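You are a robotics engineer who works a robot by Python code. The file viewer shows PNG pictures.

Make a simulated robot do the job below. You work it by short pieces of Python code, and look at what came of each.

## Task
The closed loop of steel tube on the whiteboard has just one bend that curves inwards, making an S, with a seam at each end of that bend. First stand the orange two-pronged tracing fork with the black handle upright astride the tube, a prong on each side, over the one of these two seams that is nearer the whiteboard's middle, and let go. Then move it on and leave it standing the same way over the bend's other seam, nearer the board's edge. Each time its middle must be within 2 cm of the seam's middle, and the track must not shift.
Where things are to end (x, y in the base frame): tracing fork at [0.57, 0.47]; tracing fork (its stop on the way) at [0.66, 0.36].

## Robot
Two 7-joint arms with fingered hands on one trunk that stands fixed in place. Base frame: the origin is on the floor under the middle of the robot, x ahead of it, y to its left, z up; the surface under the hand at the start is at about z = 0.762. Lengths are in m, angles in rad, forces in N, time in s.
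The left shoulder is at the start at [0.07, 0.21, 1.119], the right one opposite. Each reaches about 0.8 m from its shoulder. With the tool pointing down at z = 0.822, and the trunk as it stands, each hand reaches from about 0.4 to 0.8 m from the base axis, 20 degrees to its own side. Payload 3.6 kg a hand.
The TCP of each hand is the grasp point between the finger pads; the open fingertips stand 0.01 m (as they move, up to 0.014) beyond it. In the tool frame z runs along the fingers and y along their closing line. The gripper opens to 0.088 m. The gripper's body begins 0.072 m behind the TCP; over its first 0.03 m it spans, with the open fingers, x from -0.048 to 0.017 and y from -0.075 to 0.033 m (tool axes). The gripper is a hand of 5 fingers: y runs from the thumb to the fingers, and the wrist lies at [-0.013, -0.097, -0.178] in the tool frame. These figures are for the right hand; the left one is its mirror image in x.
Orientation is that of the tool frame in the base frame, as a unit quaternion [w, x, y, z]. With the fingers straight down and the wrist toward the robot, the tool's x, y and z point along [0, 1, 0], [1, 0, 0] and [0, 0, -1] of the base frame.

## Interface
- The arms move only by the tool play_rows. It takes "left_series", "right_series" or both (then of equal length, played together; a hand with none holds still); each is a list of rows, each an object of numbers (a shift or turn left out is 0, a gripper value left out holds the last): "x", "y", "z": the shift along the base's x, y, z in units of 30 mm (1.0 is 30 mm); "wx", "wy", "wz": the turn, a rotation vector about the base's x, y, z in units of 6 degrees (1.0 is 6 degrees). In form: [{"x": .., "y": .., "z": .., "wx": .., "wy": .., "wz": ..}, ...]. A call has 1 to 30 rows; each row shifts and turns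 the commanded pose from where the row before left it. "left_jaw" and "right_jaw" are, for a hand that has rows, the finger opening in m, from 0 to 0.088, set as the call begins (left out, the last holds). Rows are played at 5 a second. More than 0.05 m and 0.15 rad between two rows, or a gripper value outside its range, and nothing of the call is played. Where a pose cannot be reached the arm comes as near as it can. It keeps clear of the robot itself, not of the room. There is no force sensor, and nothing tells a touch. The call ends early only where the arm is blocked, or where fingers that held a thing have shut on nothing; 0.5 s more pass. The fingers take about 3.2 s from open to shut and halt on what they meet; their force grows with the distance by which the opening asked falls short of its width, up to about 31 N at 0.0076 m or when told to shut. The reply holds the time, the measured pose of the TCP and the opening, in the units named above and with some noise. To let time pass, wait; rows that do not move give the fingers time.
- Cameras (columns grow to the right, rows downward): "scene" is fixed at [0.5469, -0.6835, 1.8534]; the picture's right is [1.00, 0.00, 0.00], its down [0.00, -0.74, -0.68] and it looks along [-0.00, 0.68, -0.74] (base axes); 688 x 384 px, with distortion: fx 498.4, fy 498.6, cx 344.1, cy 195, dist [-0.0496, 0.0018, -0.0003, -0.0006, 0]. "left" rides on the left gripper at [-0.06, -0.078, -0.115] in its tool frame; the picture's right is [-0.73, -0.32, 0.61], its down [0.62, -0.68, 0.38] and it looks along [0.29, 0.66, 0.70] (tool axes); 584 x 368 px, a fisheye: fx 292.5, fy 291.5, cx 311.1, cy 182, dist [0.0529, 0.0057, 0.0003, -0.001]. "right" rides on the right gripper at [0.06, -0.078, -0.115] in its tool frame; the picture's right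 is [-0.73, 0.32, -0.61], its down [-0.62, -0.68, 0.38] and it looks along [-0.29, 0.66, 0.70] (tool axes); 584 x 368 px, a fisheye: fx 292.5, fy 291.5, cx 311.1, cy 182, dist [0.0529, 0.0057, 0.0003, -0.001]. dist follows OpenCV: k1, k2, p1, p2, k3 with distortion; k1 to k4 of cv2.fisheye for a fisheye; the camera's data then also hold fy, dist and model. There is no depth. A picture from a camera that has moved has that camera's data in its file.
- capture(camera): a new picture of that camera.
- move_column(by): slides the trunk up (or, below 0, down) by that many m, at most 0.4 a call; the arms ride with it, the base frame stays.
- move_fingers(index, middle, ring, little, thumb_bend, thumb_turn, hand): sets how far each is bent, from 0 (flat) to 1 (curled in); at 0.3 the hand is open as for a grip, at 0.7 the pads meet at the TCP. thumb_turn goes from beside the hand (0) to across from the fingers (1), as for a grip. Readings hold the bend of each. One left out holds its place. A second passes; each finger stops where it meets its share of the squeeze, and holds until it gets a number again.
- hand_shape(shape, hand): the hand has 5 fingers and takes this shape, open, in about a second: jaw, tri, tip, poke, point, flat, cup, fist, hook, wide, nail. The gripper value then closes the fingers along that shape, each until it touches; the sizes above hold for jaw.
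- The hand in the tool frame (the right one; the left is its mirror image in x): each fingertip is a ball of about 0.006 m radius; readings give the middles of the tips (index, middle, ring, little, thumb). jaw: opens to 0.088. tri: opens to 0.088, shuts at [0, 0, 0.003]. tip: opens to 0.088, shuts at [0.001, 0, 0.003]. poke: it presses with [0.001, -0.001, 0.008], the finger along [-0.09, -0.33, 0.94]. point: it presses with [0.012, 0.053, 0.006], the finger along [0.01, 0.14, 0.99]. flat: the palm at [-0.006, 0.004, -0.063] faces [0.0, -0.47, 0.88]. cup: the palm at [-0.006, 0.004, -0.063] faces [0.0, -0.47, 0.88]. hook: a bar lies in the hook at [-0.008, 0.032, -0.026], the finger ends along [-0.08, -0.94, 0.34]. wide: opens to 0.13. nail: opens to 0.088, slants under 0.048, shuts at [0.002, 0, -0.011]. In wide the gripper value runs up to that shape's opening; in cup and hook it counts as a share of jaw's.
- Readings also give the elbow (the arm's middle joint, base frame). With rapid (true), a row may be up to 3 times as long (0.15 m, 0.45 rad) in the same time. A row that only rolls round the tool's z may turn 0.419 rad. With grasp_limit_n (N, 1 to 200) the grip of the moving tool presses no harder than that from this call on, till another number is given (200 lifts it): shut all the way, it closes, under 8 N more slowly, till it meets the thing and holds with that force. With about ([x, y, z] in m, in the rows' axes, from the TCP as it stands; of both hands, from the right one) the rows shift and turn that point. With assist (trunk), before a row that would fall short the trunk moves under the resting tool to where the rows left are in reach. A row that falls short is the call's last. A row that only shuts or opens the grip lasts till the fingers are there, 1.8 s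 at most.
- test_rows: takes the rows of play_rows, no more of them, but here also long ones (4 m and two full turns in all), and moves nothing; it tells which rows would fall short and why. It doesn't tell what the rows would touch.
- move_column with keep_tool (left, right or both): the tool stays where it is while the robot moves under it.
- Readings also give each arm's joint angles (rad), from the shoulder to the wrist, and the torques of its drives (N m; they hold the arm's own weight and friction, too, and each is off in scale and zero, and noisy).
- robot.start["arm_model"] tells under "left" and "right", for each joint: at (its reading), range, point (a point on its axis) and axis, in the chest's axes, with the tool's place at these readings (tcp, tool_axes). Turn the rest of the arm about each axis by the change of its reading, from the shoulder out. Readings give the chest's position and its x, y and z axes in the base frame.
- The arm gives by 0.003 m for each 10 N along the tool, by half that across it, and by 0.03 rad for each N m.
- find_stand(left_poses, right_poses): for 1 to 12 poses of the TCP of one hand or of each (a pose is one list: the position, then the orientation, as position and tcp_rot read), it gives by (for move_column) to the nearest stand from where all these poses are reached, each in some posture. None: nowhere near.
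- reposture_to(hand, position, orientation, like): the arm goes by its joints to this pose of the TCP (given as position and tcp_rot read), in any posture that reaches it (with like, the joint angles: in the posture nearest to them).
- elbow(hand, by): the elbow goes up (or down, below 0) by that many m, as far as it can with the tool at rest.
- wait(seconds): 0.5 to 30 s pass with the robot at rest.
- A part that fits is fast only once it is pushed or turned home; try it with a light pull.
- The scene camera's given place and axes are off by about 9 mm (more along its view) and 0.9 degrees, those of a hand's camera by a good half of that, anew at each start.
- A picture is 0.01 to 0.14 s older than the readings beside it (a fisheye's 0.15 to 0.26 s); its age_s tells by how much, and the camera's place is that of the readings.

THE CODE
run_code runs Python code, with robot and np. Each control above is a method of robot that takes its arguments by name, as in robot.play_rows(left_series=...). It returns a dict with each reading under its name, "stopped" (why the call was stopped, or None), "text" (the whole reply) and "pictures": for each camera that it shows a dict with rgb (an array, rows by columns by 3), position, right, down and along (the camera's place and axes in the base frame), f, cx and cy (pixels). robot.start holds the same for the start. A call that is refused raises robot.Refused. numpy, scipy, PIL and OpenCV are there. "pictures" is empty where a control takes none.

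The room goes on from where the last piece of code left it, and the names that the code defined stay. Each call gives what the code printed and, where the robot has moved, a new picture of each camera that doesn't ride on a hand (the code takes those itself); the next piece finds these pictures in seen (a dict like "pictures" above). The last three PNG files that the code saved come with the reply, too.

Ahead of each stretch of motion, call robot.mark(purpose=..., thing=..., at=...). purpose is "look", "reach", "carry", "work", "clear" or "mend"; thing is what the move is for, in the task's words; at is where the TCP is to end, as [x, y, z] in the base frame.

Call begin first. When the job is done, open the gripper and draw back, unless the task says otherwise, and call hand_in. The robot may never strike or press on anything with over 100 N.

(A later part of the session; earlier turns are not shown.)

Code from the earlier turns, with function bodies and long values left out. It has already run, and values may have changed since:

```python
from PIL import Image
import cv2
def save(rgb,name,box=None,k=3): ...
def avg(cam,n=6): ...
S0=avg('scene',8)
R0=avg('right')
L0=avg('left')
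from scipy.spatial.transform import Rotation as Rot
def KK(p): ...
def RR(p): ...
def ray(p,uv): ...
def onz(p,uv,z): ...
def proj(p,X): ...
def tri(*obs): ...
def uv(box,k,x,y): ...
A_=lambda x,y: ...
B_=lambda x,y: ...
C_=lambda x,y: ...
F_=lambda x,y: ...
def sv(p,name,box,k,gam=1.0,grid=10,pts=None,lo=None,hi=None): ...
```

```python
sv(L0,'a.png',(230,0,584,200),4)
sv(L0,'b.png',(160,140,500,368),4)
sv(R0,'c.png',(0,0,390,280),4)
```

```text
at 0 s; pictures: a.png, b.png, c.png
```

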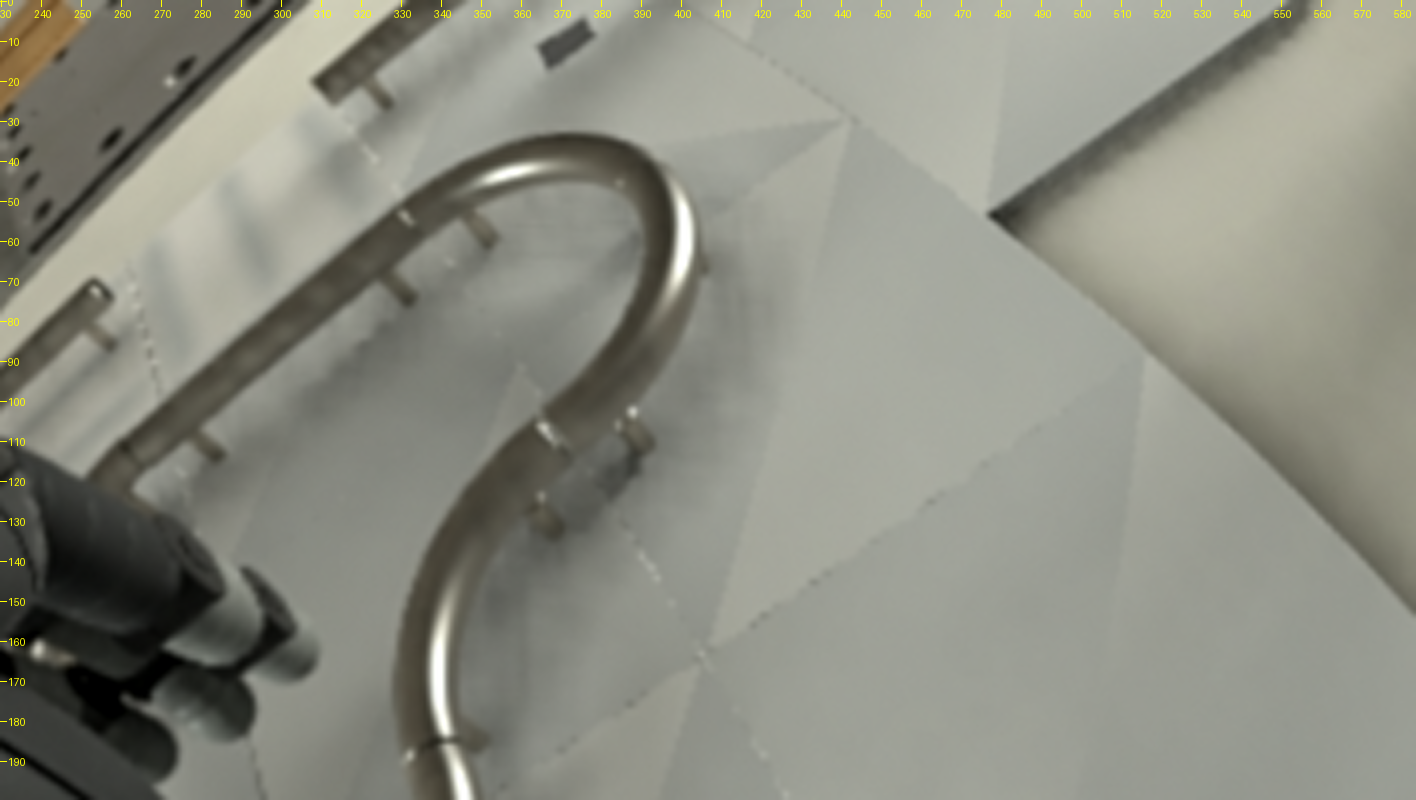

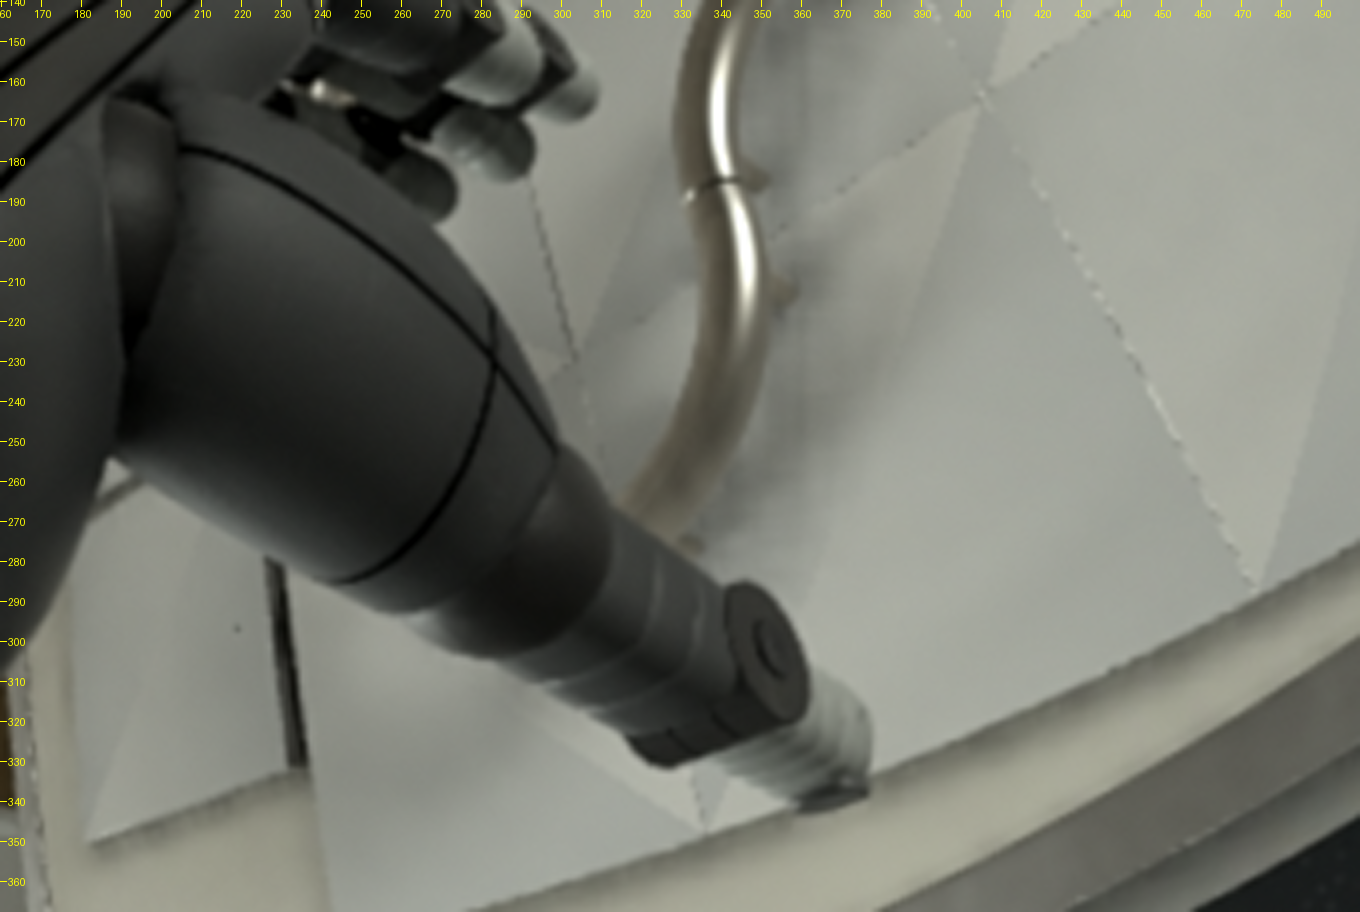

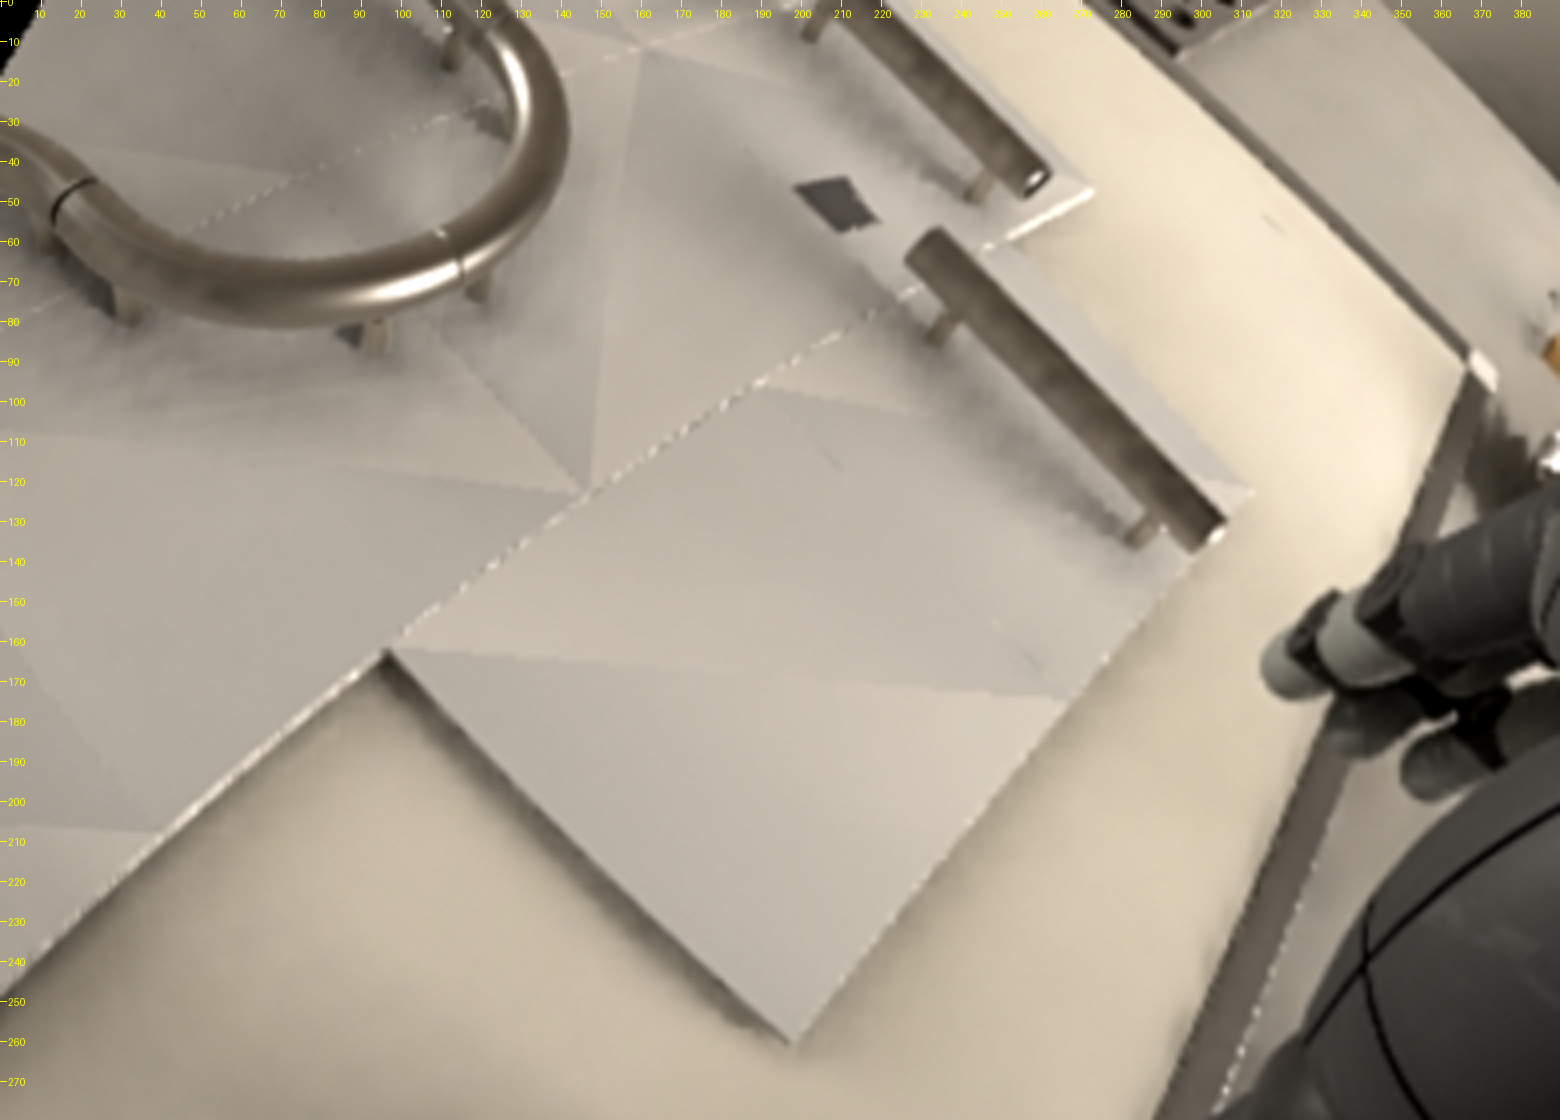

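```python
from scipy.optimize import least_squares
S0['cam']='scene';L0['cam']='left';R0['cam']='right'
gobs=[]
for k,v in {(0,0):(345.3,172.7),(0,1):(351.5,128.8),(-1,1):(291.5,125.3),(1,1):(413,133.3),(2,1):(475.3,137.5),(3,1):(537.8,141.3),(3,2):(528.3,102.8),(2,2):(471.5,99.3),(1,0):(412.5,177.3),(2,0):(479.7,182.3),(3,0):(548.3,187.2),(3,-1):(560.2,241.8),(1,-1):(411.2,230.3),(0,-1):(338.2,224.5),(.5,-1):(373.8,227.6),(.5,-2):(368.7,291.2),(1.5,-2):(449.8,298.2),(2.5,-2):(532.2,305)}.items(): gobs.append((S0,k,v))
for k,v in {(0,0):(405.5,163.8),(1,0):(359.5,90.3),(1,-1):(442.3,29.3),(.5,-1):(476.3,52.8),(0,-1):(516.3,86.7),(-1,0):(474,287.3),(0,1):(303.5,230.3),(-1,1):(336.3,348.5)}.items(): gobs.append((L0,k,v))
for k,v in {(1,0):(74,43.3),(2,0):(160,11.8),(1,-1):(146.8,123),(.5,-1):(96.3,161.2),(0,-1):(38.5,207.7),(.5,-2):(197.8,260),(1.5,-2):(266.5,174.5),(2.5,-2):(312.8,121.8),(1.5,-1):(188,96),(3,-1):(272.5,46.5)}.items(): gobs.append((R0,k,v))
CI={'scene':0,'left':6,'right':12}
def cor(p,x=None):
    x=XS if x is None else x
    e=x[CI[p['cam']]:CI[p['cam']]+6]; R=RR(p)
    q=dict(p); q['position']=np.array(p['position'])+R@e[:3]
    R2=R@Rot.from_rotvec(e[3:]).as_matrix(); q['right'],q['down'],q['along']=R2.T
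    return q
def G(i,j,dz=0,x=None):
    x=XS if x is None else x
    ox,oy,z,a,pit=x[18:23]
    return np.array([ox+pit*(i*np.cos(a)-j*np.sin(a)),oy+pit*(i*np.sin(a)+j*np.cos(a)),z+dz])
sig=np.array([.005,.005,.009,.009,.009,.009]+[.003]*3+[.006]*3+[.003]*3+[.006]*3)
def res(x):
    r=[x[:18]/sig]
    for p,k,v in gobs: r.append((proj(cor(p,x),G(*k,x=x))[0]-v)/0.6)
    return np.concatenate(r)
sol=least_squares(res,np.r_[np.zeros(18),.55,.37,.78,-.1,.2],x_scale=0.01)
XS=sol.x; print(XS[:18].reshape(3,6),XS[18:],np.sqrt(np.diag(np.linalg.inv(sol.jac.T@sol.jac)))[18:])
print((sol.fun[18:]*0.6).reshape(-1,2).round(1).tolist())
print('seams',G(.5,0),G(0,.5))
S,L,R=cor(S0),cor(L0),cor(R0)
print('top',tri((S,A_(396,248)),(R,C_(912,520))))
print('corner +x +y top',tri((S,A_(582,535)),(R,C_(507,224))))
print('corner -x +y top',tri((S,A_(250,513)),(R,C_(290,590))))
print('seam1',tri((S,(379.9,166)),(R,(18.5,50)),(L,(368.5,109))))
print('seam2',tri((S,B_(308,393)),(L,(339,188))))
print('smudge',tri((S,F_(598,518)),(R,F_(118,655))))
print('tubeend',tri((S,(494.7,291.5)),(R,(302,134))),tri((S,(526.5,229.3)),(R,(258.3,44.8))),tri((S,(509.9,130.4)),(L,(254,72.3))))
def Q(q): return Rot.from_quat([q[1],q[2],q[3],q[0]])
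st=robot.start
for h,P in (('left',L),('right',R)):
    T=Q(st[h+'_tcp_rot']).apply(st[h+'_fingertips'])+st[h+'_position']
    print(h,proj(P,T),proj(S,T))
```

```text
[[ 0.0068 -0.0012  0.0103 -0.015  -0.0004  0.0084]
 [-0.0008  0.0024  0.0017  0.0019 -0.0023 -0.0026]
 [ 0.0033  0.003  -0.0019 -0.0072  0.0021 -0.0008]] [ 0.5561  0.3638  0.7803 -0.1107  0.1983] [0.0026 0.0028 0.0037 0.0034 0.0014]
[[0.1, -0.2], [0.3, 0.2], [0.1, -0.2], [0.0, -0.2], [-0.3, -0.2], [-0.2, 0.4], [0.4, 0.3], [-0.5, -0.0], [-0.4, 0.1], [0.0, 0.0], [-0.4, 0.1], [-0.2, 0.2], [-0.3, 0.0], [-0.4, -0.0], [0.4, -0.2], [0.1, -0.2], [0.5, -0.1], [0.7, -0.0], [0.3, -0.3], [-0.3, 0.0], [0.3, -0.4], [-0.8, 0.4], [-0.2, 0.1], [0.0, 0.8], [0.4, -0.5], [0.2, -0.2], [0.0, 0.2], [-0.3, -0.4], [-0.6, 0.5], [-0.6, -0.6], [0.4, 0.2], [0.1, 0.1], [1.0, 0.1], [-0.8, 0.4], [0.5, -0.5], [0.4, 0.5]]
seams [0.6546 0.3529 0.7803] [0.5671 0.4624 0.7803]
top (array([ 0.527 , -0.116 ,  0.9696]), [np.float64(0.00023353055348844743), np.float64(0.0002335305534885212)])
corner +x +y top (array([ 0.5589, -0.1077,  0.8571]), [np.float64(0.00047962657065682743), np.float64(0.0004796265706568301)])
corner -x +y top (array([ 0.4972, -0.1023,  0.857 ]), [np.float64(0.0001711707677725471), np.float64(0.00017117076777247413)])
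seam1 (array([0.6565, 0.3539, 0.8179]), [np.float64(0.0008929005565998738), np.float64(0.001188860406139871), np.float64(0.00037798278185314306)])
seam2 (array([0.5666, 0.459 , 0.8218]), [np.float64(0.0003192073905567395), np.float64(0.00031920739055685455)])
smudge (array([0.4349, 0.06  , 0.7732]), [np.float64(0.0017973553503623173), np.float64(0.0017973553503621812)])
tubeend (array([ 0.9066, -0.0693,  0.8191]), [np.float64(0.0001304286616701681), np.float64(0.00013042866167006987)]) (array([1.0287, 0.1164, 0.8195]), [np.float64(0.0015576312044675996), np.float64(0.0015576312044672449)]) (array([1.0747, 0.5096, 0.8186]), [np.float64(0.002437174910943262), np.float64(0.0024371749109433584)])
left [[299.9109 167.2769]
 [284.6832 180.0344]
 [266.4926 192.8011]
 [236.0123 198.6321]
 [360.038  325.8537]] [[300.0275  96.5237]
 [301.0034  93.7481]
 [301.0375  89.718 ]
 [299.894   82.1776]
 [263.5267  95.742 ]]
right [[319.4672 165.6098]
 [333.7353 178.2224]
 [352.9316 190.0031]
 [383.86   196.9884]
 [261.1564 319.8664]] [[375.1122 212.7408]
 [376.0761 218.1891]
 [376.7376 222.9411]
 [376.1918 223.4397]
 [327.0427 215.1969]]
at 0 s; pictures: none, as the robot has not moved
```

```python
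AM=st['arm_model']
def fk(h,q,chest=np.array([.0022,.0005,1.1191])):
    m=AM[h]; Rm=np.eye(3); t=np.zeros(3); pts=[]
    for a,p,qi,q0 in zip(m['axis'],m['point'],q,m['at']):
        p=np.array(p); pts.append(Rm@p+t+chest)
        r=cv2.Rodrigues(np.array(a)*(qi-q0))[0]
        t=t+Rm@(p-r@p); Rm=Rm@r
    return Rm@np.array(m['tcp'])+t+chest, Rm@np.array(m['tool_axes']).T, np.array(pts)
def ik(h,P,Rt,dz=0,q0=None,n=8,seed=0):
    rg=np.array(AM[h]['range']); mid=rg.mean(1); hw=(rg[:,1]-rg[:,0])/2; rng=np.random.default_rng(seed); best=None
    ch=np.array([.0022,.0005,1.1191+dz])
    def f(q):
        p,Rm,_=fk(h,q,ch); return np.r_[(p-P)*100,cv2.Rodrigues(Rm@Rt.T)[0].ravel()*20,0.1*((q-mid)/hw)**3]
    for i in range(n):
        s0=np.clip(q0 if q0 is not None else AM[h]['at'],rg[:,0]+.01,rg[:,1]-.01) if i==0 else mid+hw*rng.uniform(-.8,.8,7)
        s=least_squares(f,s0,bounds=(rg[:,0],rg[:,1]),max_nfev=60)
        if best is None or s.cost<best.cost: best=s
    return best.x,np.linalg.norm(best.fun[:6]),fk(h,best.x,ch)[2][3]
D0=np.array([[0,1,0],[1,0,0],[0,0,-1.]]).T
def ori(yaw,pitch=0,roll=0): return Rot.from_euler('z',yaw,degrees=True).as_matrix()@Rot.from_euler('y',-pitch,degrees=True).as_matrix()@Rot.from_euler('x',roll,degrees=True).as_matrix()@D0
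def quat(Rm):
    q=Rot.from_matrix(Rm).as_quat(); return [float(q[3]),float(q[0]),float(q[1]),float(q[2])]
PF=np.array([.527,-.116,.95]);P1=np.array([.657,.357,.956]);P2=np.array([.568,.466,.956]);up=np.array([0,0,.07])
for y0 in (-95,-70,-45,-20,-5):
  for d in (90,-90):
    ps=[(PF,y0),(PF+up,y0),(P1,y0),(P1+up,y0),(P2,y0+d),(P2+up,y0+d)]
    r=robot.find_stand(left_poses=[list(map(float,p))+quat(ori(y)) for p,y in ps])
    print(y0,d,r['text'][:200])
for dz in (0,.15,.28):
  for y0 in (-95,-50,-5):
    print(dz,y0)
    q=None
    for p,y in [(PF,y0),(P1,y0),(P2,y0+90),(P2,y0-90)]:
        qq,e,el=ik('left',p,ori(y),dz,None,1); print('  ',y,qq.round(2),round(e,2),el.round(2))
```

```text
-95 90 by: None
-95 -90 by: None
-70 90 by: None
-70 -90 by: None
-45 90 by: None
-45 -90 by: None
-20 90 by: 0.1
-20 -90 by: None
-5 90 by: 0.1
-5 -90 by: None
0 -95
   -95 [-1.15  2.57  1.09  1.88  2.27 -0.39 -0.74] 12.49 [0.32 0.35 1.22]
   -95 [-1.15  2.51  0.61  0.82  2.86 -1.28 -1.85] 6.25 [0.31 0.38 1.2 ]
   -5 [-0.75  2.03  0.43  1.43  1.99 -0.62 -0.04] 0.0 [0.19 0.48 1.21]
   -185 [-0.98  2.57  0.17  1.05  2.47 -1.41  2.91] 7.58 [0.3  0.37 1.24]
0 -50
   -50 [-1.15  2.57  1.11  1.99  1.23 -0.44  0.85] 11.31 [0.32 0.35 1.22]
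   -50 [-1.15  2.45  0.61  0.9   2.86 -0.93 -1.19] 1.39 [0.3  0.39 1.2 ]
   40 [-0.74  2.19  0.37  1.57  1.37 -0.86  1.32] 0.0 [0.22 0.45 1.24]
   -140 [-1.    2.52  0.13  0.96  2.86 -1.41 -2.76] 7.95 [0.3  0.38 1.23]
0 -5
   -5 [-1.15  2.57  1.16  2.07  1.02 -0.79  1.67] 13.9 [0.32 0.35 1.22]
   -5 [-1.06  2.36  0.68  1.24  1.97 -0.61  0.21] 0.0 [0.28 0.41 1.21]
   85 [-0.9   2.47  0.37  1.35  1.64 -1.23  1.93] 0.0 [0.28 0.39 1.25]
   -95 [-1.13  2.3   0.52  0.8   2.86 -1.41 -2.04] 4.12 [0.28 0.43 1.19]
0.15 -95
   -95 [-1.15  2.57  0.81  1.98  2.39 -0.15 -1.  ] 18.39 [0.32 0.36 1.36]
   -95 [-1.15  2.47  0.42  1.2   2.86 -0.79 -1.9 ] 10.99 [0.31 0.39 1.35]
   -5 [-1.11  2.31  0.11  1.32  0.34  0.18  1.9 ] 0.0 [0.27 0.43 1.34]
   -185 [ 1.66  0.6  -2.57  0.75  2.23 -1.41  2.95] 5.99 [0.33 0.37 1.27]
0.15 -50
   -50 [-1.15  2.57  0.81  2.05  0.62 -0.27  1.37] 17.55 [0.32 0.36 1.36]
   -50 [-1.15  2.44  0.39  1.28  2.86 -0.39 -1.19] 7.18 [0.3  0.4  1.34]
   40 [-1.14  2.29  0.34  1.47  1.08 -0.59  1.73] 0.0 [0.27 0.43 1.33]
   -140 [-1.15  2.48  0.15  1.05  2.86 -1.22 -2.81] 9.3 [0.31 0.39 1.34]
0.15 -5
   -5 [-1.15  2.57  0.85  2.11  0.71 -0.59  1.93] 19.47 [0.32 0.36 1.36]
   -5 [-1.15  2.57  0.21  1.34  2.38 -0.05  0.09] 3.08 [0.32 0.37 1.35]
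   85 [-1.15  2.57  0.2   1.35  1.61 -0.86  2.18] 1.76 [0.32 0.37 1.35]
   -95 [-1.15  2.25  0.36  1.12  2.86 -1.01 -2.13] 7.79 [0.26 0.44 1.33]
0.28 -95
   -95 [-1.15  2.57  0.63  2.02  0.22  0.04  1.08] 26.19 [0.32 0.36 1.49]
   -95 [-1.15  2.5   0.27  1.43  2.86 -0.44 -1.9 ] 18.06 [0.31 0.39 1.48]
   -5 [-1.15  2.33  0.02  1.52 -0.75 -0.19  3.  ] 9.12 [0.27 0.43 1.46]
   -185 [ 1.25  0.42 -2.57  0.26  2.39 -1.41  2.8 ] 6.45 [0.33 0.32 1.29]
0.28 -50
   -50 [-1.15  2.57  0.63  2.07  0.1  -0.23  1.83] 25.6 [0.32 0.36 1.49]
   -50 [-1.15  2.57  0.07  1.45  1.11  0.29  0.7 ] 14.49 [0.32 0.37 1.48]
   40 [-1.15  2.46  0.    1.57  0.55 -0.36  2.52] 9.1 [0.3  0.4  1.47]
   -140 [ 1.25  0.52 -2.57  0.25  2.84 -1.41 -2.93] 7.67 [0.32 0.35 1.29]
0.28 -5
   -5 [-1.15  2.57  0.66  2.11  0.46 -0.48  2.13] 26.97 [0.32 0.36 1.49]
   -5 [-1.15  2.57  0.1   1.53 -0.31 -0.18  2.79] 12.92 [0.32 0.37 1.48]
   85 [ 1.01  0.69 -1.45  0.84  0.72 -1.25  1.92] 0.0 [0.29 0.38 1.27]
   -95 [ 1.08  0.63 -1.46  0.19  2.2  -1.34 -2.29] 5.69 [0.3  0.37 1.28]
at 0 s; pictures: scene
```

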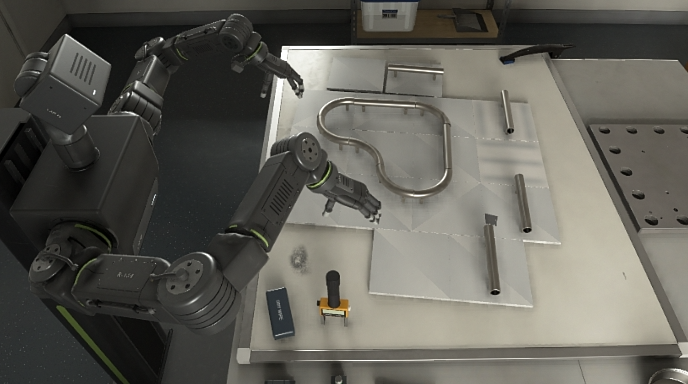

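```python
qn=np.array([1.2,.5,-1.2,1.2,1.5,-.8,1.])
for pitch in (0,25):
 for dz in (0.1,.2,.28):
  for y0 in (-95,-50,-5):
    print('pitch',pitch,'dz',dz,y0)
    for p,y in [(PF,y0),(PF+up,y0),(P1,y0),(P1+up,y0),(P2,y0+90),(P2+up,y0+90)]:
        qq,e,el=ik('left',p,ori(y,pitch),dz,qn,1); print('  ',y,qq.round(2),round(e,2),el.round(2))
```

```text
1 1.16]
   -95 [ 1.52  0.12 -1.57  1.17  1.94 -1.04 -0.73] 0.0 [0.38 0.22 1.21]
   -95 [ 1.54  0.5  -2.29  0.32  2.86 -1.41 -2.  ] 4.32 [0.35 0.34 1.19]
   -95 [ 1.72  0.55 -2.35  0.48  2.86 -1.41 -1.92] 4.38 [0.34 0.35 1.24]
   -5 [ 1.03  1.24 -1.13  1.39  1.4  -0.82  0.04] 0.0 [0.18 0.49 1.17]
   -5 [ 1.26  1.28 -1.22  1.43  1.45 -0.96  0.05] 0.0 [0.18 0.5  1.2 ]
pitch 0 dz 0.1 -50
   -50 [ 1.3   0.19 -1.51  1.48  1.01 -0.98  0.51] 0.0 [0.37 0.24 1.14]
   -50 [ 1.57  0.2  -1.65  1.53  1.24 -0.93  0.58] 0.0 [0.38 0.24 1.22]
   -50 [ 1.33  0.69 -1.31  0.6   1.96 -1.15 -1.13] 0.0 [0.32 0.38 1.17]
   -50 [ 1.5   0.74 -1.47  0.69  2.04 -1.2  -1.03] 0.0 [0.32 0.4  1.21]
   40 [ 1.42  1.19 -1.64  1.53  0.89 -1.09  1.27] 0.0 [0.21 0.48 1.2 ]
   40 [ 1.71  1.21 -1.8   1.57  1.02 -1.18  1.2 ] 0.0 [0.2  0.49 1.23]
pitch 0 dz 0.1 -5
   -5 [ 1.67 -0.04 -1.99  1.48  1.02 -1.13  1.68] 0.0 [0.37 0.17 1.24]
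   -5 [ 1.88 -0.04 -2.    1.52  1.22 -1.11  1.64] 0.0 [0.36 0.17 1.3 ]
   -5 [ 1.23  0.89 -1.28  1.2   1.22 -0.88  0.25] 0.0 [0.27 0.43 1.16]
   -5 [ 1.47  0.93 -1.45  1.24  1.34 -0.95  0.27] 0.0 [0.28 0.44 1.2 ]
   85 [ 1.82  0.85 -2.3   1.3   1.25 -1.33  2.03] 0.0 [0.29 0.43 1.25]
   85 [ 2.04  0.83 -2.43  1.35  1.38 -1.38  1.96] 0.0 [0.28 0.42 1.3 ]
pitch 0 dz 0.2 -95
   -95 [ 1.14  0.01 -1.47  0.89  1.71 -0.95 -0.98] 0.0 [0.35 0.18 1.2 ]
   -95 [ 1.3   0.08 -1.53  1.07  1.79 -0.97 -0.83] 0.0 [0.37 0.21 1.24]
   -95 [ 1.26  0.46 -1.51  0.19  2.18 -1.35 -2.06] 5.65 [0.34 0.32 1.23]
   -95 [ 1.46  0.47 -2.26  0.24  2.86 -1.41 -2.04] 4.55 [0.35 0.33 1.27]
   -5 [ 0.89  1.13 -1.19  1.22  1.42 -0.6  -0.04] 0.0 [0.2  0.48 1.23]
   -5 [ 0.91  1.21 -1.04  1.35  1.37 -0.78  0.02] 0.0 [0.18 0.49 1.25]
pitch 0 dz 0.2 -50
   -50 [ 1.02  0.13 -1.41  1.31  0.81 -0.89  0.37] 0.0 [0.33 0.22 1.16]
   -50 [ 1.2   0.17 -1.47  1.44  0.94 -0.96  0.47] 0.0 [0.36 0.23 1.21]
   -50 [ 1.19  0.47 -1.2   0.2   1.99 -1.08 -1.43] 0.74 [0.34 0.33 1.23]
   -50 [ 1.26  0.63 -1.23  0.51  1.91 -1.14 -1.2 ] 0.0 [0.32 0.37 1.25]
   40 [ 1.02  1.08 -1.39  1.37  0.71 -0.96  1.32] 0.0 [0.22 0.47 1.24]
   40 [ 1.3   1.17 -1.58  1.5   0.84 -1.05  1.3 ] 0.0 [0.21 0.48 1.28]
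pitch 0 dz 0.2 -5
   -5 [ 1.31 -0.04 -1.88  1.31  0.69 -1.15  1.6 ] 0.0 [0.36 0.17 1.23]
   -5 [ 1.57 -0.04 -1.98  1.44  0.93 -1.14  1.68] 0.0 [0.38 0.17 1.31]
   -5 [ 1.03  0.78 -1.21  1.    1.17 -0.71  0.16] 0.0 [0.28 0.4  1.21]
   -5 [ 1.18  0.87 -1.29  1.16  1.21 -0.82  0.24] 0.0 [0.28 0.43 1.24]
   85 [ 1.45  0.81 -2.05  1.12  1.09 -1.25  2.06] 0.0 [0.3  0.41 1.28]
   85 [ 1.71  0.85 -2.23  1.26  1.2  -1.31  2.04] 0.0 [0.29 0.42 1.33]
pitch 0 dz 0.28 -95
   -95 [ 0.99 -0.19 -1.32  0.44  1.68 -0.94 -1.33] 0.0 [0.32 0.12 1.25]
   -95 [ 1.12 -0.   -1.46  0.86  1.71 -0.95 -1.01] 0.0 [0.35 0.18 1.27]
   -95 [ 1.13  0.44 -1.47  0.19  2.17 -1.19 -2.12] 7.56 [0.33 0.31 1.28]
   -95 [ 1.24  0.45 -1.51  0.19  2.18 -1.33 -2.07] 5.85 [0.34 0.32 1.31]
   -5 [ 0.79  0.97 -1.2   0.96  1.56 -0.46 -0.26] 0.0 [0.22 0.45 1.27]
   -5 [ 0.89  1.12 -1.22  1.2   1.44 -0.57 -0.05] 0.0 [0.2  0.47 1.31]
pitch 0 dz 0.28 -50
   -50 [ 0.89  0.05 -1.41  1.07  0.76 -0.71  0.25] 0.0 [0.31 0.2  1.21]
   -50 [ 1.    0.12 -1.41  1.29  0.8  -0.87  0.35] 0.0 [0.33 0.22 1.24]
   -50 [ 1.05  0.44 -1.12  0.19  1.99 -0.91 -1.53] 2.93 [0.33 0.32 1.27]
   -50 [ 1.18  0.47 -1.19  0.2   1.99 -1.06 -1.45] 0.97 [0.34 0.32 1.3 ]
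   40 [ 0.88  0.94 -1.36  1.15  0.62 -0.8   1.36] 0.0 [0.23 0.44 1.28]
   40 [ 0.99  1.07 -1.36  1.35  0.69 -0.94  1.32] 0.0 [0.22 0.46 1.31]
pitch 0 dz 0.28 -5
   -5 [ 0.93 -0.08 -1.58  1.06  0.33 -1.1   1.38] 0.0 [0.31 0.16 1.22]
   -5 [ 1.26 -0.04 -1.85  1.28  0.65 -1.15  1.58] 0.0 [0.36 0.17 1.3 ]
   -5 [ 0.88  0.57 -0.97  0.67  1.16 -0.6  -0.13] 0.0 [0.29 0.35 1.24]
   -5 [ 1.03  0.76 -1.23  0.97  1.19 -0.68  0.15] 0.0 [0.28 0.4  1.28]
   85 [ 1.15  0.69 -1.78  0.84  0.93 -1.17  2.  ] 0.0 [0.3  0.38 1.29]
   85 [ 1.41  0.8  -2.02  1.1   1.07 -1.24  2.06] 0.0 [0.3  0.41 1.35]
pitch 25 dz 0.1 -95
   -95 [ 1.09  0.22 -1.25  1.16  2.   -0.9  -1.15] 0.0 [0.35 0.25 1.09]
   -95 [ 1.21  0.26 -1.24  1.26  2.   -0.92 -0.99] 0.0 [0.36 0.26 1.12]
   -95 [ 1.42  0.67 -1.88  0.45  2.86 -1.41 -2.01] 7.7 [0.32 0.38 1.17]
   -95 [ 1.57  0.74 -1.92  0.57  2.86 -1.41 -1.9 ] 7.5 [0.32 0.4  1.21]
   -5 [ 0.59  1.39 -0.89  1.58  1.12 -0.2   0.32] 0.0 [0.13 0.51 1.17]
   -5 [ 0.46  1.44 -0.59  1.66  1.27 -0.39  0.2 ] 0.0 [0.12 0.51 1.18]
pitch 25 dz 0.1 -50
   -50 [ 1.01  0.35 -1.36  1.71  0.46 -0.68  0.69] 0.0 [0.33 0.29 1.07]
   -50 [ 1.25  0.39 -1.45  1.8   0.58 -0.74  0.81] 0.0 [0.35 0.3  1.13]
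   -50 [ 1.01  0.73 -0.73  0.66  2.04 -1.13 -1.4 ] 0.0 [0.29 0.4  1.11]
   -50 [ 1.12  0.84 -0.86  0.82  2.09 -1.12 -1.23] 0.0 [0.28 0.42 1.14]
   40 [ 0.94  1.23 -1.25  1.77  0.18 -1.16  1.63] 0.0 [0.18 0.49 1.15]
   40 [ 1.29  1.3  -1.47  1.85  0.35 -1.22  1.55] 0.0 [0.18 0.5  1.19]
pitch 25 dz 0.1 -5
   -5 [ 0.39 -0.22 -0.83  1.66 -0.59 -1.27  0.74] 0.0 [0.2  0.12 0.95]
   -5 [ 1.9  -0.11 -2.14  1.75  0.69 -1.3   2.14] 0.0 [0.36 0.15 1.3 ]
   -5 [ 1.02  1.07 -1.25  1.47  0.62 -0.41  0.82] 0.0 [0.22 0.46 1.14]
   -5 [ 1.03  1.1  -1.07  1.56  0.82 -0.58  0.59] 0.0 [0.22 0.47 1.15]
   85 [ 1.83  0.64 -2.57  1.35  1.09 -1.41  2.34] 1.26 [0.32 0.38 1.26]
   85 [ 2.01  0.71 -2.57  1.43  1.11 -1.41  2.2 ] 2.89 [0.3 0.4 1.3]
pitch 25 dz 0.2 -95
   -95 [ 0.91  0.08 -1.12  0.85  1.94 -0.96 -1.44] 0.0 [0.32 0.21 1.14]
   -95 [ 1.    0.18 -1.17  1.09  1.93 -0.94 -1.21] 0.0 [0.34 0.24 1.17]
   -95 [ 1.23  0.55 -1.82  0.24  2.86 -1.41 -2.17] 9.08 [0.33 0.35 1.22]
   -95 [ 1.36  0.64 -1.86  0.39  2.86 -1.41 -2.06] 7.97 [0.33 0.37 1.26]
   -5 [ 0.71  1.24 -1.25  1.35  1.73  0.06 -0.3 ] 0.0 [0.16 0.49 1.23]
   -5 [ 0.51  1.33 -0.85  1.52  1.08 -0.16  0.31] 0.0 [0.13 0.5  1.25]
pitch 25 dz 0.2 -50
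   -50 [ 0.78  0.28 -1.31  1.49  0.33 -0.48  0.57] 0.0 [0.29 0.27 1.11]
   -50 [ 0.94  0.34 -1.36  1.65  0.4  -0.62  0.67] 0.0 [0.32 0.29 1.15]
   -50 [ 1.07  0.56 -1.21  0.2   2.6  -1.1  -1.81] 1.15 [0.32 0.35 1.2 ]
   -50 [ 1.    0.66 -0.67  0.53  2.01 -1.15 -1.5 ] 0.0 [0.3  0.38 1.2 ]
   40 [ 0.79  1.09 -1.31  1.55 -0.02 -1.05  1.82] 0.0 [0.19 0.47 1.21]
   40 [ 0.8   1.18 -1.16  1.71  0.11 -1.13  1.65] 0.0 [0.18 0.48 1.23]
pitch 25 dz 0.2 -5
   -5 [ 0.47 -0.06 -1.07  1.44 -0.56 -1.16  1.15] 0.0 [0.22 0.16 1.05]
   -5 [ 0.51 -0.08 -1.01  1.61 -0.49 -1.31  0.98] 0.0 [0.23 0.16 1.06]
   -5 [ 0.67  0.86 -0.91  1.24  0.55 -0.28  0.59] 0.0 [0.22 0.43 1.16]
   -5 [ 0.92  1.02 -1.19  1.42  0.55 -0.37  0.83] 0.0 [0.22 0.46 1.22]
   85 [ 1.49  0.57 -2.41  1.11  0.96 -1.41  2.4 ] 0.0 [0.34 0.36 1.28]
   85 [ 1.75  0.6  -2.57  1.3   1.08 -1.41  2.39] 0.51 [0.33 0.37 1.34]
pitch 25 dz 0.28 -95
   -95 [ 0.94 -0.18 -1.26  0.2   2.29 -1.04 -1.93] 0.54 [0.31 0.13 1.23]
   -95 [ 0.9   0.06 -1.11  0.8   1.94 -0.97 -1.49] 0.0 [0.32 0.2  1.22]
   -95 [ 1.07  0.51 -1.44  0.19  2.53 -1.32 -2.23] 11.2 [0.32 0.33 1.27]
   -95 [ 1.21  0.54 -1.82  0.22  2.86 -1.41 -2.18] 9.3 [0.33 0.34 1.3 ]
   -5 [ 0.54  1.03 -1.11  1.05  0.71  0.17  0.58] 0.0 [0.18 0.46 1.25]
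   -5 [ 0.59  1.2  -1.09  1.32  1.4   0.03 -0.04] 0.0 [0.16 0.49 1.3 ]
pitch 25 dz 0.28 -50
   -50 [ 0.66  0.19 -1.29  1.2   0.28 -0.26  0.48] 0.0 [0.27 0.24 1.16]
   -50 [ 0.75  0.27 -1.29  1.46  0.33 -0.46  0.54] 0.0 [0.28 0.27 1.18]
   -50 [ 0.9   0.48 -0.64  0.19  2.12 -1.   -1.9 ] 3.81 [0.3  0.34 1.24]
   -50 [ 1.04  0.55 -1.08  0.2   2.49 -1.09 -1.82] 1.44 [0.31 0.35 1.27]
   40 [ 0.57  0.9  -1.11  1.28 -0.22 -0.92  1.86] 0.0 [0.19 0.43 1.23]
   40 [ 0.72  1.07 -1.23  1.52 -0.05 -1.04  1.81] 0.0 [0.19 0.46 1.28]
pitch 25 dz 0.28 -5
   -5 [ 0.49 -0.08 -1.19  1.15 -0.65 -1.    1.42] 0.0 [0.22 0.16 1.14]
   -5 [ 0.48 -0.06 -1.09  1.41 -0.57 -1.14  1.18] 0.0 [0.22 0.17 1.14]
   -5 [ 0.65  0.69 -0.93  0.91  0.74 -0.06  0.31] 0.0 [0.24 0.39 1.21]
   -5 [ 0.61  0.81 -0.8   1.21  0.62 -0.29  0.44] 0.0 [0.22 0.42 1.23]
   85 [ 1.09  0.5  -1.94  0.73  0.64 -1.37  2.27] 0.0 [0.32 0.33 1.26]
   85 [ 1.44  0.57 -2.36  1.07  0.94 -1.41  2.39] 0.0 [0.33 0.36 1.35]
at 0 s; pictures: none, as the robot has not moved
```

```python
from scipy.spatial.transform import Slerp
def rows_from(poses):
    out=[]
    for (p0,R0_),(p1,R1_) in zip(poses[:-1],poses[1:]):
        d=(np.array(p1)-p0)/.03; w=np.degrees(Rot.from_matrix(R1_@R0_.T).as_rotvec())/6
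        out.append(dict(zip(['x','y','z','wx','wy','wz'],map(float,np.r_[d,w]))))
    return out
def ease(n,a=0.3):
    t=np.linspace(0,1,1001); v=np.minimum(1,np.minimum(t,1-t)/a); v=np.sin(v*np.pi/2)+.02; s=np.r_[0,np.cumsum((v[1:]+v[:-1])/2)]; s/=s[-1]
    return np.clip(np.interp(np.linspace(0,1,n+1),t,s),0,1)
def line(p0,R0_,p1,R1_,n):
    sl=Slerp([0,1],Rot.from_matrix([R0_,R1_])); return [(np.array(p0)+(np.array(p1)-p0)*s,sl(s).as_matrix()) for s in ease(n)]
def pose(r,h): return np.array(r[h+'_position']),Q(r[h+'_tcp_rot']).as_matrix()
def handcam(h,p,Rm):
    sx=-1 if h=='left' else 1; q=dict(L0 if h=='left' else R0); p0,Rs=pose(st,h)
    Rs=D0; T=Rm@Rs.T
    q['position']=p+Rm@np.array([.06*sx,-.078,-.115]); q['right'],q['down'],q['along']=(T@RR(q)).T; return q
dzv=np.array([0,0,.15])
for pr,y,pt in [((.5,-.38,1.0),50,25),((.5,-.36,.98),65,25),((.55,-.36,.98),70,20),((.48,-.34,.98),60,30)]:
    pr=np.array(pr);Rr=ori(y,pt); c=handcam('right',pr,Rr)
    print(pr,y,pt,c['position'],proj(c,[[.527,-.116,.97],[.527,-.116,.775],[.657,.357,.78],[.657,.357,.97],[.568,.466,.78],[.568,.466,.97]]).round().tolist())
    print(ik('right',pr,Rr,.15,None,1))
pr=np.array((.5,-.36,.98));Rr=ori(65,25)
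pl=np.array([.527,-.116,1.02]);Rl=ori(-20)
print(robot.test_rows(right_series=rows_from(line(*pose(st,'right'),pr-dzv,Rr,16)))['text'])
rr=rows_from(line(*pose(st,'right'),pr-dzv,Rr,16))+[{'x':0}]*10
ll=[{'x':0}]*4+rows_from(line(*pose(st,'left'),pl-dzv,Rl,22))
print(robot.test_rows(left_series=ll,right_series=rr)['text'])
```

```text
[ 0.5  -0.38  1.  ] 50 25 [ 0.3774 -0.4328  1.0713] [[207.0, 57.0], [135.0, 167.0], [172.0, 54.0], [213.0, -2.0], [144.0, 25.0], [181.0, -29.0]]
(array([ 1.8932,  1.2921, -2.5656,  1.4586, -2.8623, -0.7295, -2.0918]), np.float64(1.5150519412851557), array([ 0.1719, -0.5019,  1.2773]))
[ 0.5  -0.36  0.98] 65 25 [ 0.3952 -0.4428  1.0513] [[264.0, 81.0], [181.0, 184.0], [232.0, 89.0], [275.0, 39.0], [208.0, 60.0], [247.0, 11.0]]
(array([ 1.7782,  1.1197, -2.5656,  1.2782, -2.8623, -0.9881, -2.1617]), np.float64(0.7965676295530499), array([ 0.2195, -0.4805,  1.2757]))
[ 0.55 -0.36  0.98] 70 20 [ 0.4551 -0.4453  1.0614] [[256.0, 55.0], [175.0, 162.0], [251.0, 76.0], [294.0, 26.0], [228.0, 47.0], [268.0, -1.0]]
(array([ 1.6986,  0.8946, -2.5656,  0.9797, -2.8623, -1.1297, -2.0769]), np.float64(0.3005469436576792), array([ 0.2755, -0.4406,  1.2711]))
[ 0.48 -0.34  0.98] 60 30 [ 0.3655 -0.4183  1.0406] [[255.0, 99.0], [170.0, 206.0], [206.0, 99.0], [249.0, 47.0], [180.0, 69.0], [219.0, 19.0]]
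(array([ 1.8406,  1.2604, -2.5653,  1.5056, -2.8623, -0.8177, -2.1981]), np.float64(0.001661878004694954), array([ 0.1811, -0.4986,  1.2744]))
right hand would fall short: row 10, 11, 12, 13, 14, 15, 16 (row 10: joint 7 at its end (1 is at the shoulder); short by 0.032 m and 0.105 rad; another posture of the arm reaches the last pose; with assist the robot looks for a place from which the rows are in reach)
right fingertips at the last pose, as now bent (base frame): [[0.514, -0.317, 0.85], [0.527, -0.322, 0.849], [0.54, -0.329, 0.852], [0.548, -0.342, 0.866], [0.48, -0.401, 0.809]]
left hand would fall short: row 19, 20, 21, 22, 23, 24, 25, 26 (row 19: joint 1, 2 at its end (1 is at the shoulder); short by 0.034 m and 0.017 rad; another posture of the arm reaches the last pose; with assist the robot looks for a place from which the rows are in reach)
right hand would fall short: row 10, 11, 12, 13, 14, 15, 16 (row 10: joint 7 at its end (1 is at the shoulder); short by 0.032 m and 0.105 rad; another posture of the arm reaches the last pose; with assist the robot looks for a place from which the rows are in reach)
left fingertips at the last pose, as now bent (base frame): [[0.57, -0.138, 0.869], [0.575, -0.125, 0.868], [0.58, -0.112, 0.871], [0.583, -0.099, 0.887], [0.478, -0.099, 0.87]]
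right fingertips at the last pose, as now bent (base frame): [[0.514, -0.317, 0.85], [0.527, -0.322, 0.849], [0.54, -0.329, 0.852], [0.548, -0.342, 0.866], [0.48, -0.401, 0.809]]
at 0 s; pictures: scene
```

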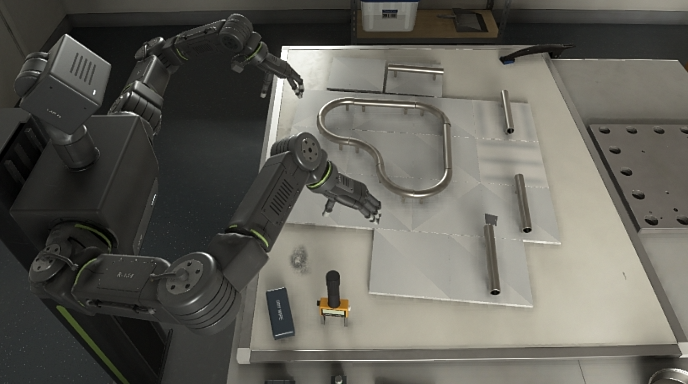

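```python
for pr,y,pt in [((.45,-.38,1.10),35,0),((.47,-.40,1.10),45,0),((.47,-.40,1.15),45,10),((.47,-.40,1.12),55,10),((.47,-.40,1.05),55,0),((.47,-.40,1.15),60,20)]:
    pr=np.array(pr);Rr=ori(y,pt); c=handcam('right',pr,Rr)
    print(pr,y,pt,c['position'],proj(c,[[.527,-.116,.97],[.527,-.116,.775],[.657,.357,.78],[.657,.357,.97],[.568,.466,.78],[.568,.466,.97]]).round().tolist())
    print(robot.test_rows(right_series=rows_from(line(*pose(st,'right'),pr-dzv,Rr,16)))['text'].split('\n')[0])
q1,e,el=ik('left',np.array([.527,-.116,1.03]),ori(-20),.15,qn,1);print(q1,e,el)
q0=np.array(AM['left']['at'])
for s_ in np.linspace(0,1,11):
    p,Rm,pts=fk('left',q0+(q1-q0)*s_,np.array([.0022,.0005,1.2691])); print(round(s_,1),p,Rm[:,2],pts[3])
```

```text
[ 0.45 -0.38  1.1 ] 35 0 [ 0.3517 -0.3756  1.215 ] [[203.0, 43.0], [165.0, 124.0], [177.0, -26.0], [207.0, -88.0], [141.0, -52.0], [166.0, -115.0]]
right hand would fall short: row 13, 14, 15, 16 (row 13: joint 7 at its end (1 is at the shoulder); short by 0.029 m and 0.052 rad; another posture of the arm reaches the last pose; with assist the robot looks for a place from which the rows are in reach)
[ 0.47 -0.4   1.1 ] 45 0 [ 0.3724 -0.4127  1.215 ] [[221.0, 41.0], [179.0, 119.0], [214.0, -15.0], [248.0, -71.0], [184.0, -42.0], [213.0, -99.0]]
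right hand would fall short: row 11, 12, 13, 14, 15, 16 (row 11: joint 7 at its end (1 is at the shoulder); short by 0.018 m and 0.035 rad; another posture of the arm reaches the last pose; with assist the robot looks for a place from which the rows are in reach)
[ 0.47 -0.4   1.15] 45 10 [ 0.3591 -0.426   1.2497] [[184.0, 93.0], [146.0, 165.0], [179.0, 33.0], [210.0, -20.0], [150.0, 6.0], [178.0, -47.0]]
right hand would fall short: row 11, 12, 13, 14, 15, 16 (row 11: joint 7 at its end (1 is at the shoulder); short by 0.02 m and 0.052 rad; another posture of the arm reaches the last pose; with assist the robot looks for a place from which the rows are in reach)
[ 0.47 -0.4   1.12] 55 10 [ 0.3653 -0.4449  1.2197] [[224.0, 92.0], [176.0, 164.0], [222.0, 46.0], [258.0, -3.0], [197.0, 17.0], [229.0, -31.0]]
right hand would fall short: row 10, 11, 12, 13, 14, 15, 16 (row 10: joint 7 at its end (1 is at the shoulder); short by 0.017 m and 0.052 rad; another posture of the arm reaches the last pose; with assist the robot looks for a place from which the rows are in reach)
[ 0.47 -0.4   1.05] 55 0 [ 0.3761 -0.4295  1.165 ] [[273.0, 31.0], [214.0, 112.0], [264.0, -6.0], [304.0, -58.0], [237.0, -36.0], [272.0, -88.0]]
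right hand would fall short: row 10, 11, 12, 13, 14, 15, 16 (row 10: joint 7 at its end (1 is at the shoulder); short by 0.012 m and 0.035 rad; another posture of the arm reaches the last pose; with assist the robot looks for a place from which the rows are in reach)
[ 0.47 -0.4   1.15] 60 20 [ 0.3617 -0.4675  1.2314] [[205.0, 141.0], [157.0, 209.0], [206.0, 98.0], [240.0, 53.0], [183.0, 70.0], [215.0, 25.0]]
right hand would fall short: row 10, 11, 12, 13, 14, 15, 16 (row 10: joint 7 at its end (1 is at the shoulder); short by 0.03 m and 0.087 rad; another posture of the arm reaches the last pose; with assist the robot looks for a place from which the rows are in reach)
[ 1.6742  0.065  -1.8904  1.5466  1.0202 -1.0416  1.3799] 0.00036648524624064674 [0.3768 0.2017 1.2933]
0.0 [0.3842 0.4152 1.1795] [ 0.0033  0.0019 -1.    ] [0.0371 0.5132 1.2304]
0.1 [0.392  0.4222 1.1347] [ 0.0054 -0.2164 -0.9763] [0.0319 0.5031 1.1848]
0.2 [0.4136 0.3975 1.0878] [ 0.0107 -0.43   -0.9028] [0.0468 0.4864 1.1368]
0.3 [0.4474 0.3393 1.051 ] [-0.0112 -0.6067 -0.7948] [0.0816 0.4629 1.095 ]
0.4 [0.4838 0.2525 1.0338] [-0.0772 -0.7227 -0.6868] [0.1324 0.4332 1.0674]
0.5 [0.5096 0.1483 1.0366] [-0.1803 -0.7646 -0.6188] [0.1927 0.3983 1.0596]
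0.6 [0.5154 0.0422 1.0498] [-0.2899 -0.729  -0.62  ] [0.2543 0.3596 1.074 ]
0.7 [ 0.503  -0.0488  1.0587] [-0.3608 -0.6211 -0.6957] [0.3089 0.3191 1.1094]
0.8 [ 0.4872 -0.1101  1.053 ] [-0.3486 -0.4522 -0.821 ] [0.3499 0.2783 1.1616]
0.9 [ 0.4897 -0.1328  1.0365] [-0.2266 -0.2383 -0.9444] [0.3732 0.2388 1.225 ]
1.0 [ 0.527 -0.116  1.03 ] [-0. -0. -1.] [0.3768 0.2017 1.2933]
at 0 s; pictures: scene
```

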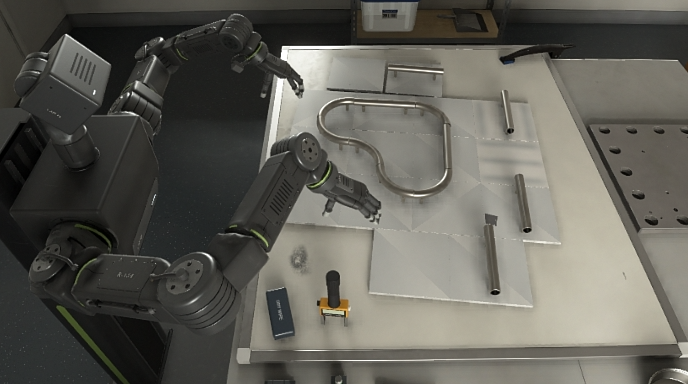

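```python
robot.mark(purpose='reach',thing='tracing fork',at=[0.386,0.417,1.176])
r=robot.move_column(by=0.15); print(r['text'])
for pr,y in [((.45,-.38,1.13),0),((.45,-.38,1.13),15),((.45,-.36,1.08),10)]:
    pr=np.array(pr);Rr=ori(y); c=handcam('right',pr,Rr)
    print(pr,y,proj(c,[[.527,-.116,.97],[.527,-.116,.775]]).round().tolist())
    print(robot.test_rows(right_series=rows_from(line(*pose(r,'right'),pr,Rr,12)))['text'].split('\n')[0])
def shot(cam,n=4):
    p=avg(cam,n); p['cam']=cam; return p
L1=shot('left');R1=shot('right')
nodes=[(i,j) for i in range(-1,4) for j in range(-1,3)]+[(.5,-1),(.5,-2),(1.5,-2),(2.5,-2),(1.5,-1)]
sv(L1,'a.png',(0,0,584,368),2,grid=20); sv(R1,'b.png',(0,0,584,368),2,grid=20)
```

```text
t: 2.4
left_position: [0.3879, 0.4177, 1.1754]
left_tcp_rot: [-0.001, 0.707, 0.707, -0.002]
left_grip_width: 0.0874
left_shape: jaw
left_bend: [0.3, 0.3, 0.3, 0.3, 0.3, 0.97]
left_fingertips: [[-0.0049, 0.049, 0.0015], [0.0089, 0.0508, 0.0027], [0.0233, 0.0503, 0.0], [0.0357, 0.0476, -0.0159], [0.0003, -0.0499, 0.0018]]
left_joint angles: [-0.845, 1.312, 1.279, 2.213, 1.426, -1.412, 0.4]
left_joint torques: [3.54, 8.48, 4.62, 0.04, -0.02, 0.33, 0.06]
left_elbow: [0.038, 0.5155, 1.2301]
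right_position: [0.568, -0.0311, 1.2129]
right_tcp_rot: [0.001, 0.707, 0.707, -0.001]
right_grip_width: 0.0876
right_shape: jaw
right_bend: [0.3, 0.3, 0.3, 0.3, 0.3, 0.97]
right_fingertips: [[0.0056, 0.0484, 0.0016], [-0.0077, 0.0498, 0.0029], [-0.0225, 0.0503, -0.0002], [-0.0362, 0.0479, -0.0158], [-0.0003, -0.0497, 0.0012]]
right_joint angles: [1.92, 0.419, -1.635, 1.649, -1.859, 1.412, -1.878]
right_joint torques: [13.64, -1.02, 6.33, -3.24, -0.39, -0.04, 0.01]
right_elbow: [0.3452, -0.3071, 1.3669]
trunk travel left (down, up): [-0.804, 0.136]
chest position: [0.0023, 0.0013, 1.2684]
chest axes: [[1.0, 0.0, -0.0023], [0.0, 1.0, -0.0014], [0.0023, 0.0014, 1.0]]
[ 0.45 -0.38  1.13] 0 [[63.0, 63.0], [68.0, 148.0]]
every row is in reach
[ 0.45 -0.38  1.13] 15 [[123.0, 52.0], [108.0, 134.0]]
every row is in reach
[ 0.45 -0.36  1.08] 10 [[119.0, 32.0], [103.0, 131.0]]
every row is in reach
at 2 s; pictures: scene, a.png, b.png
```

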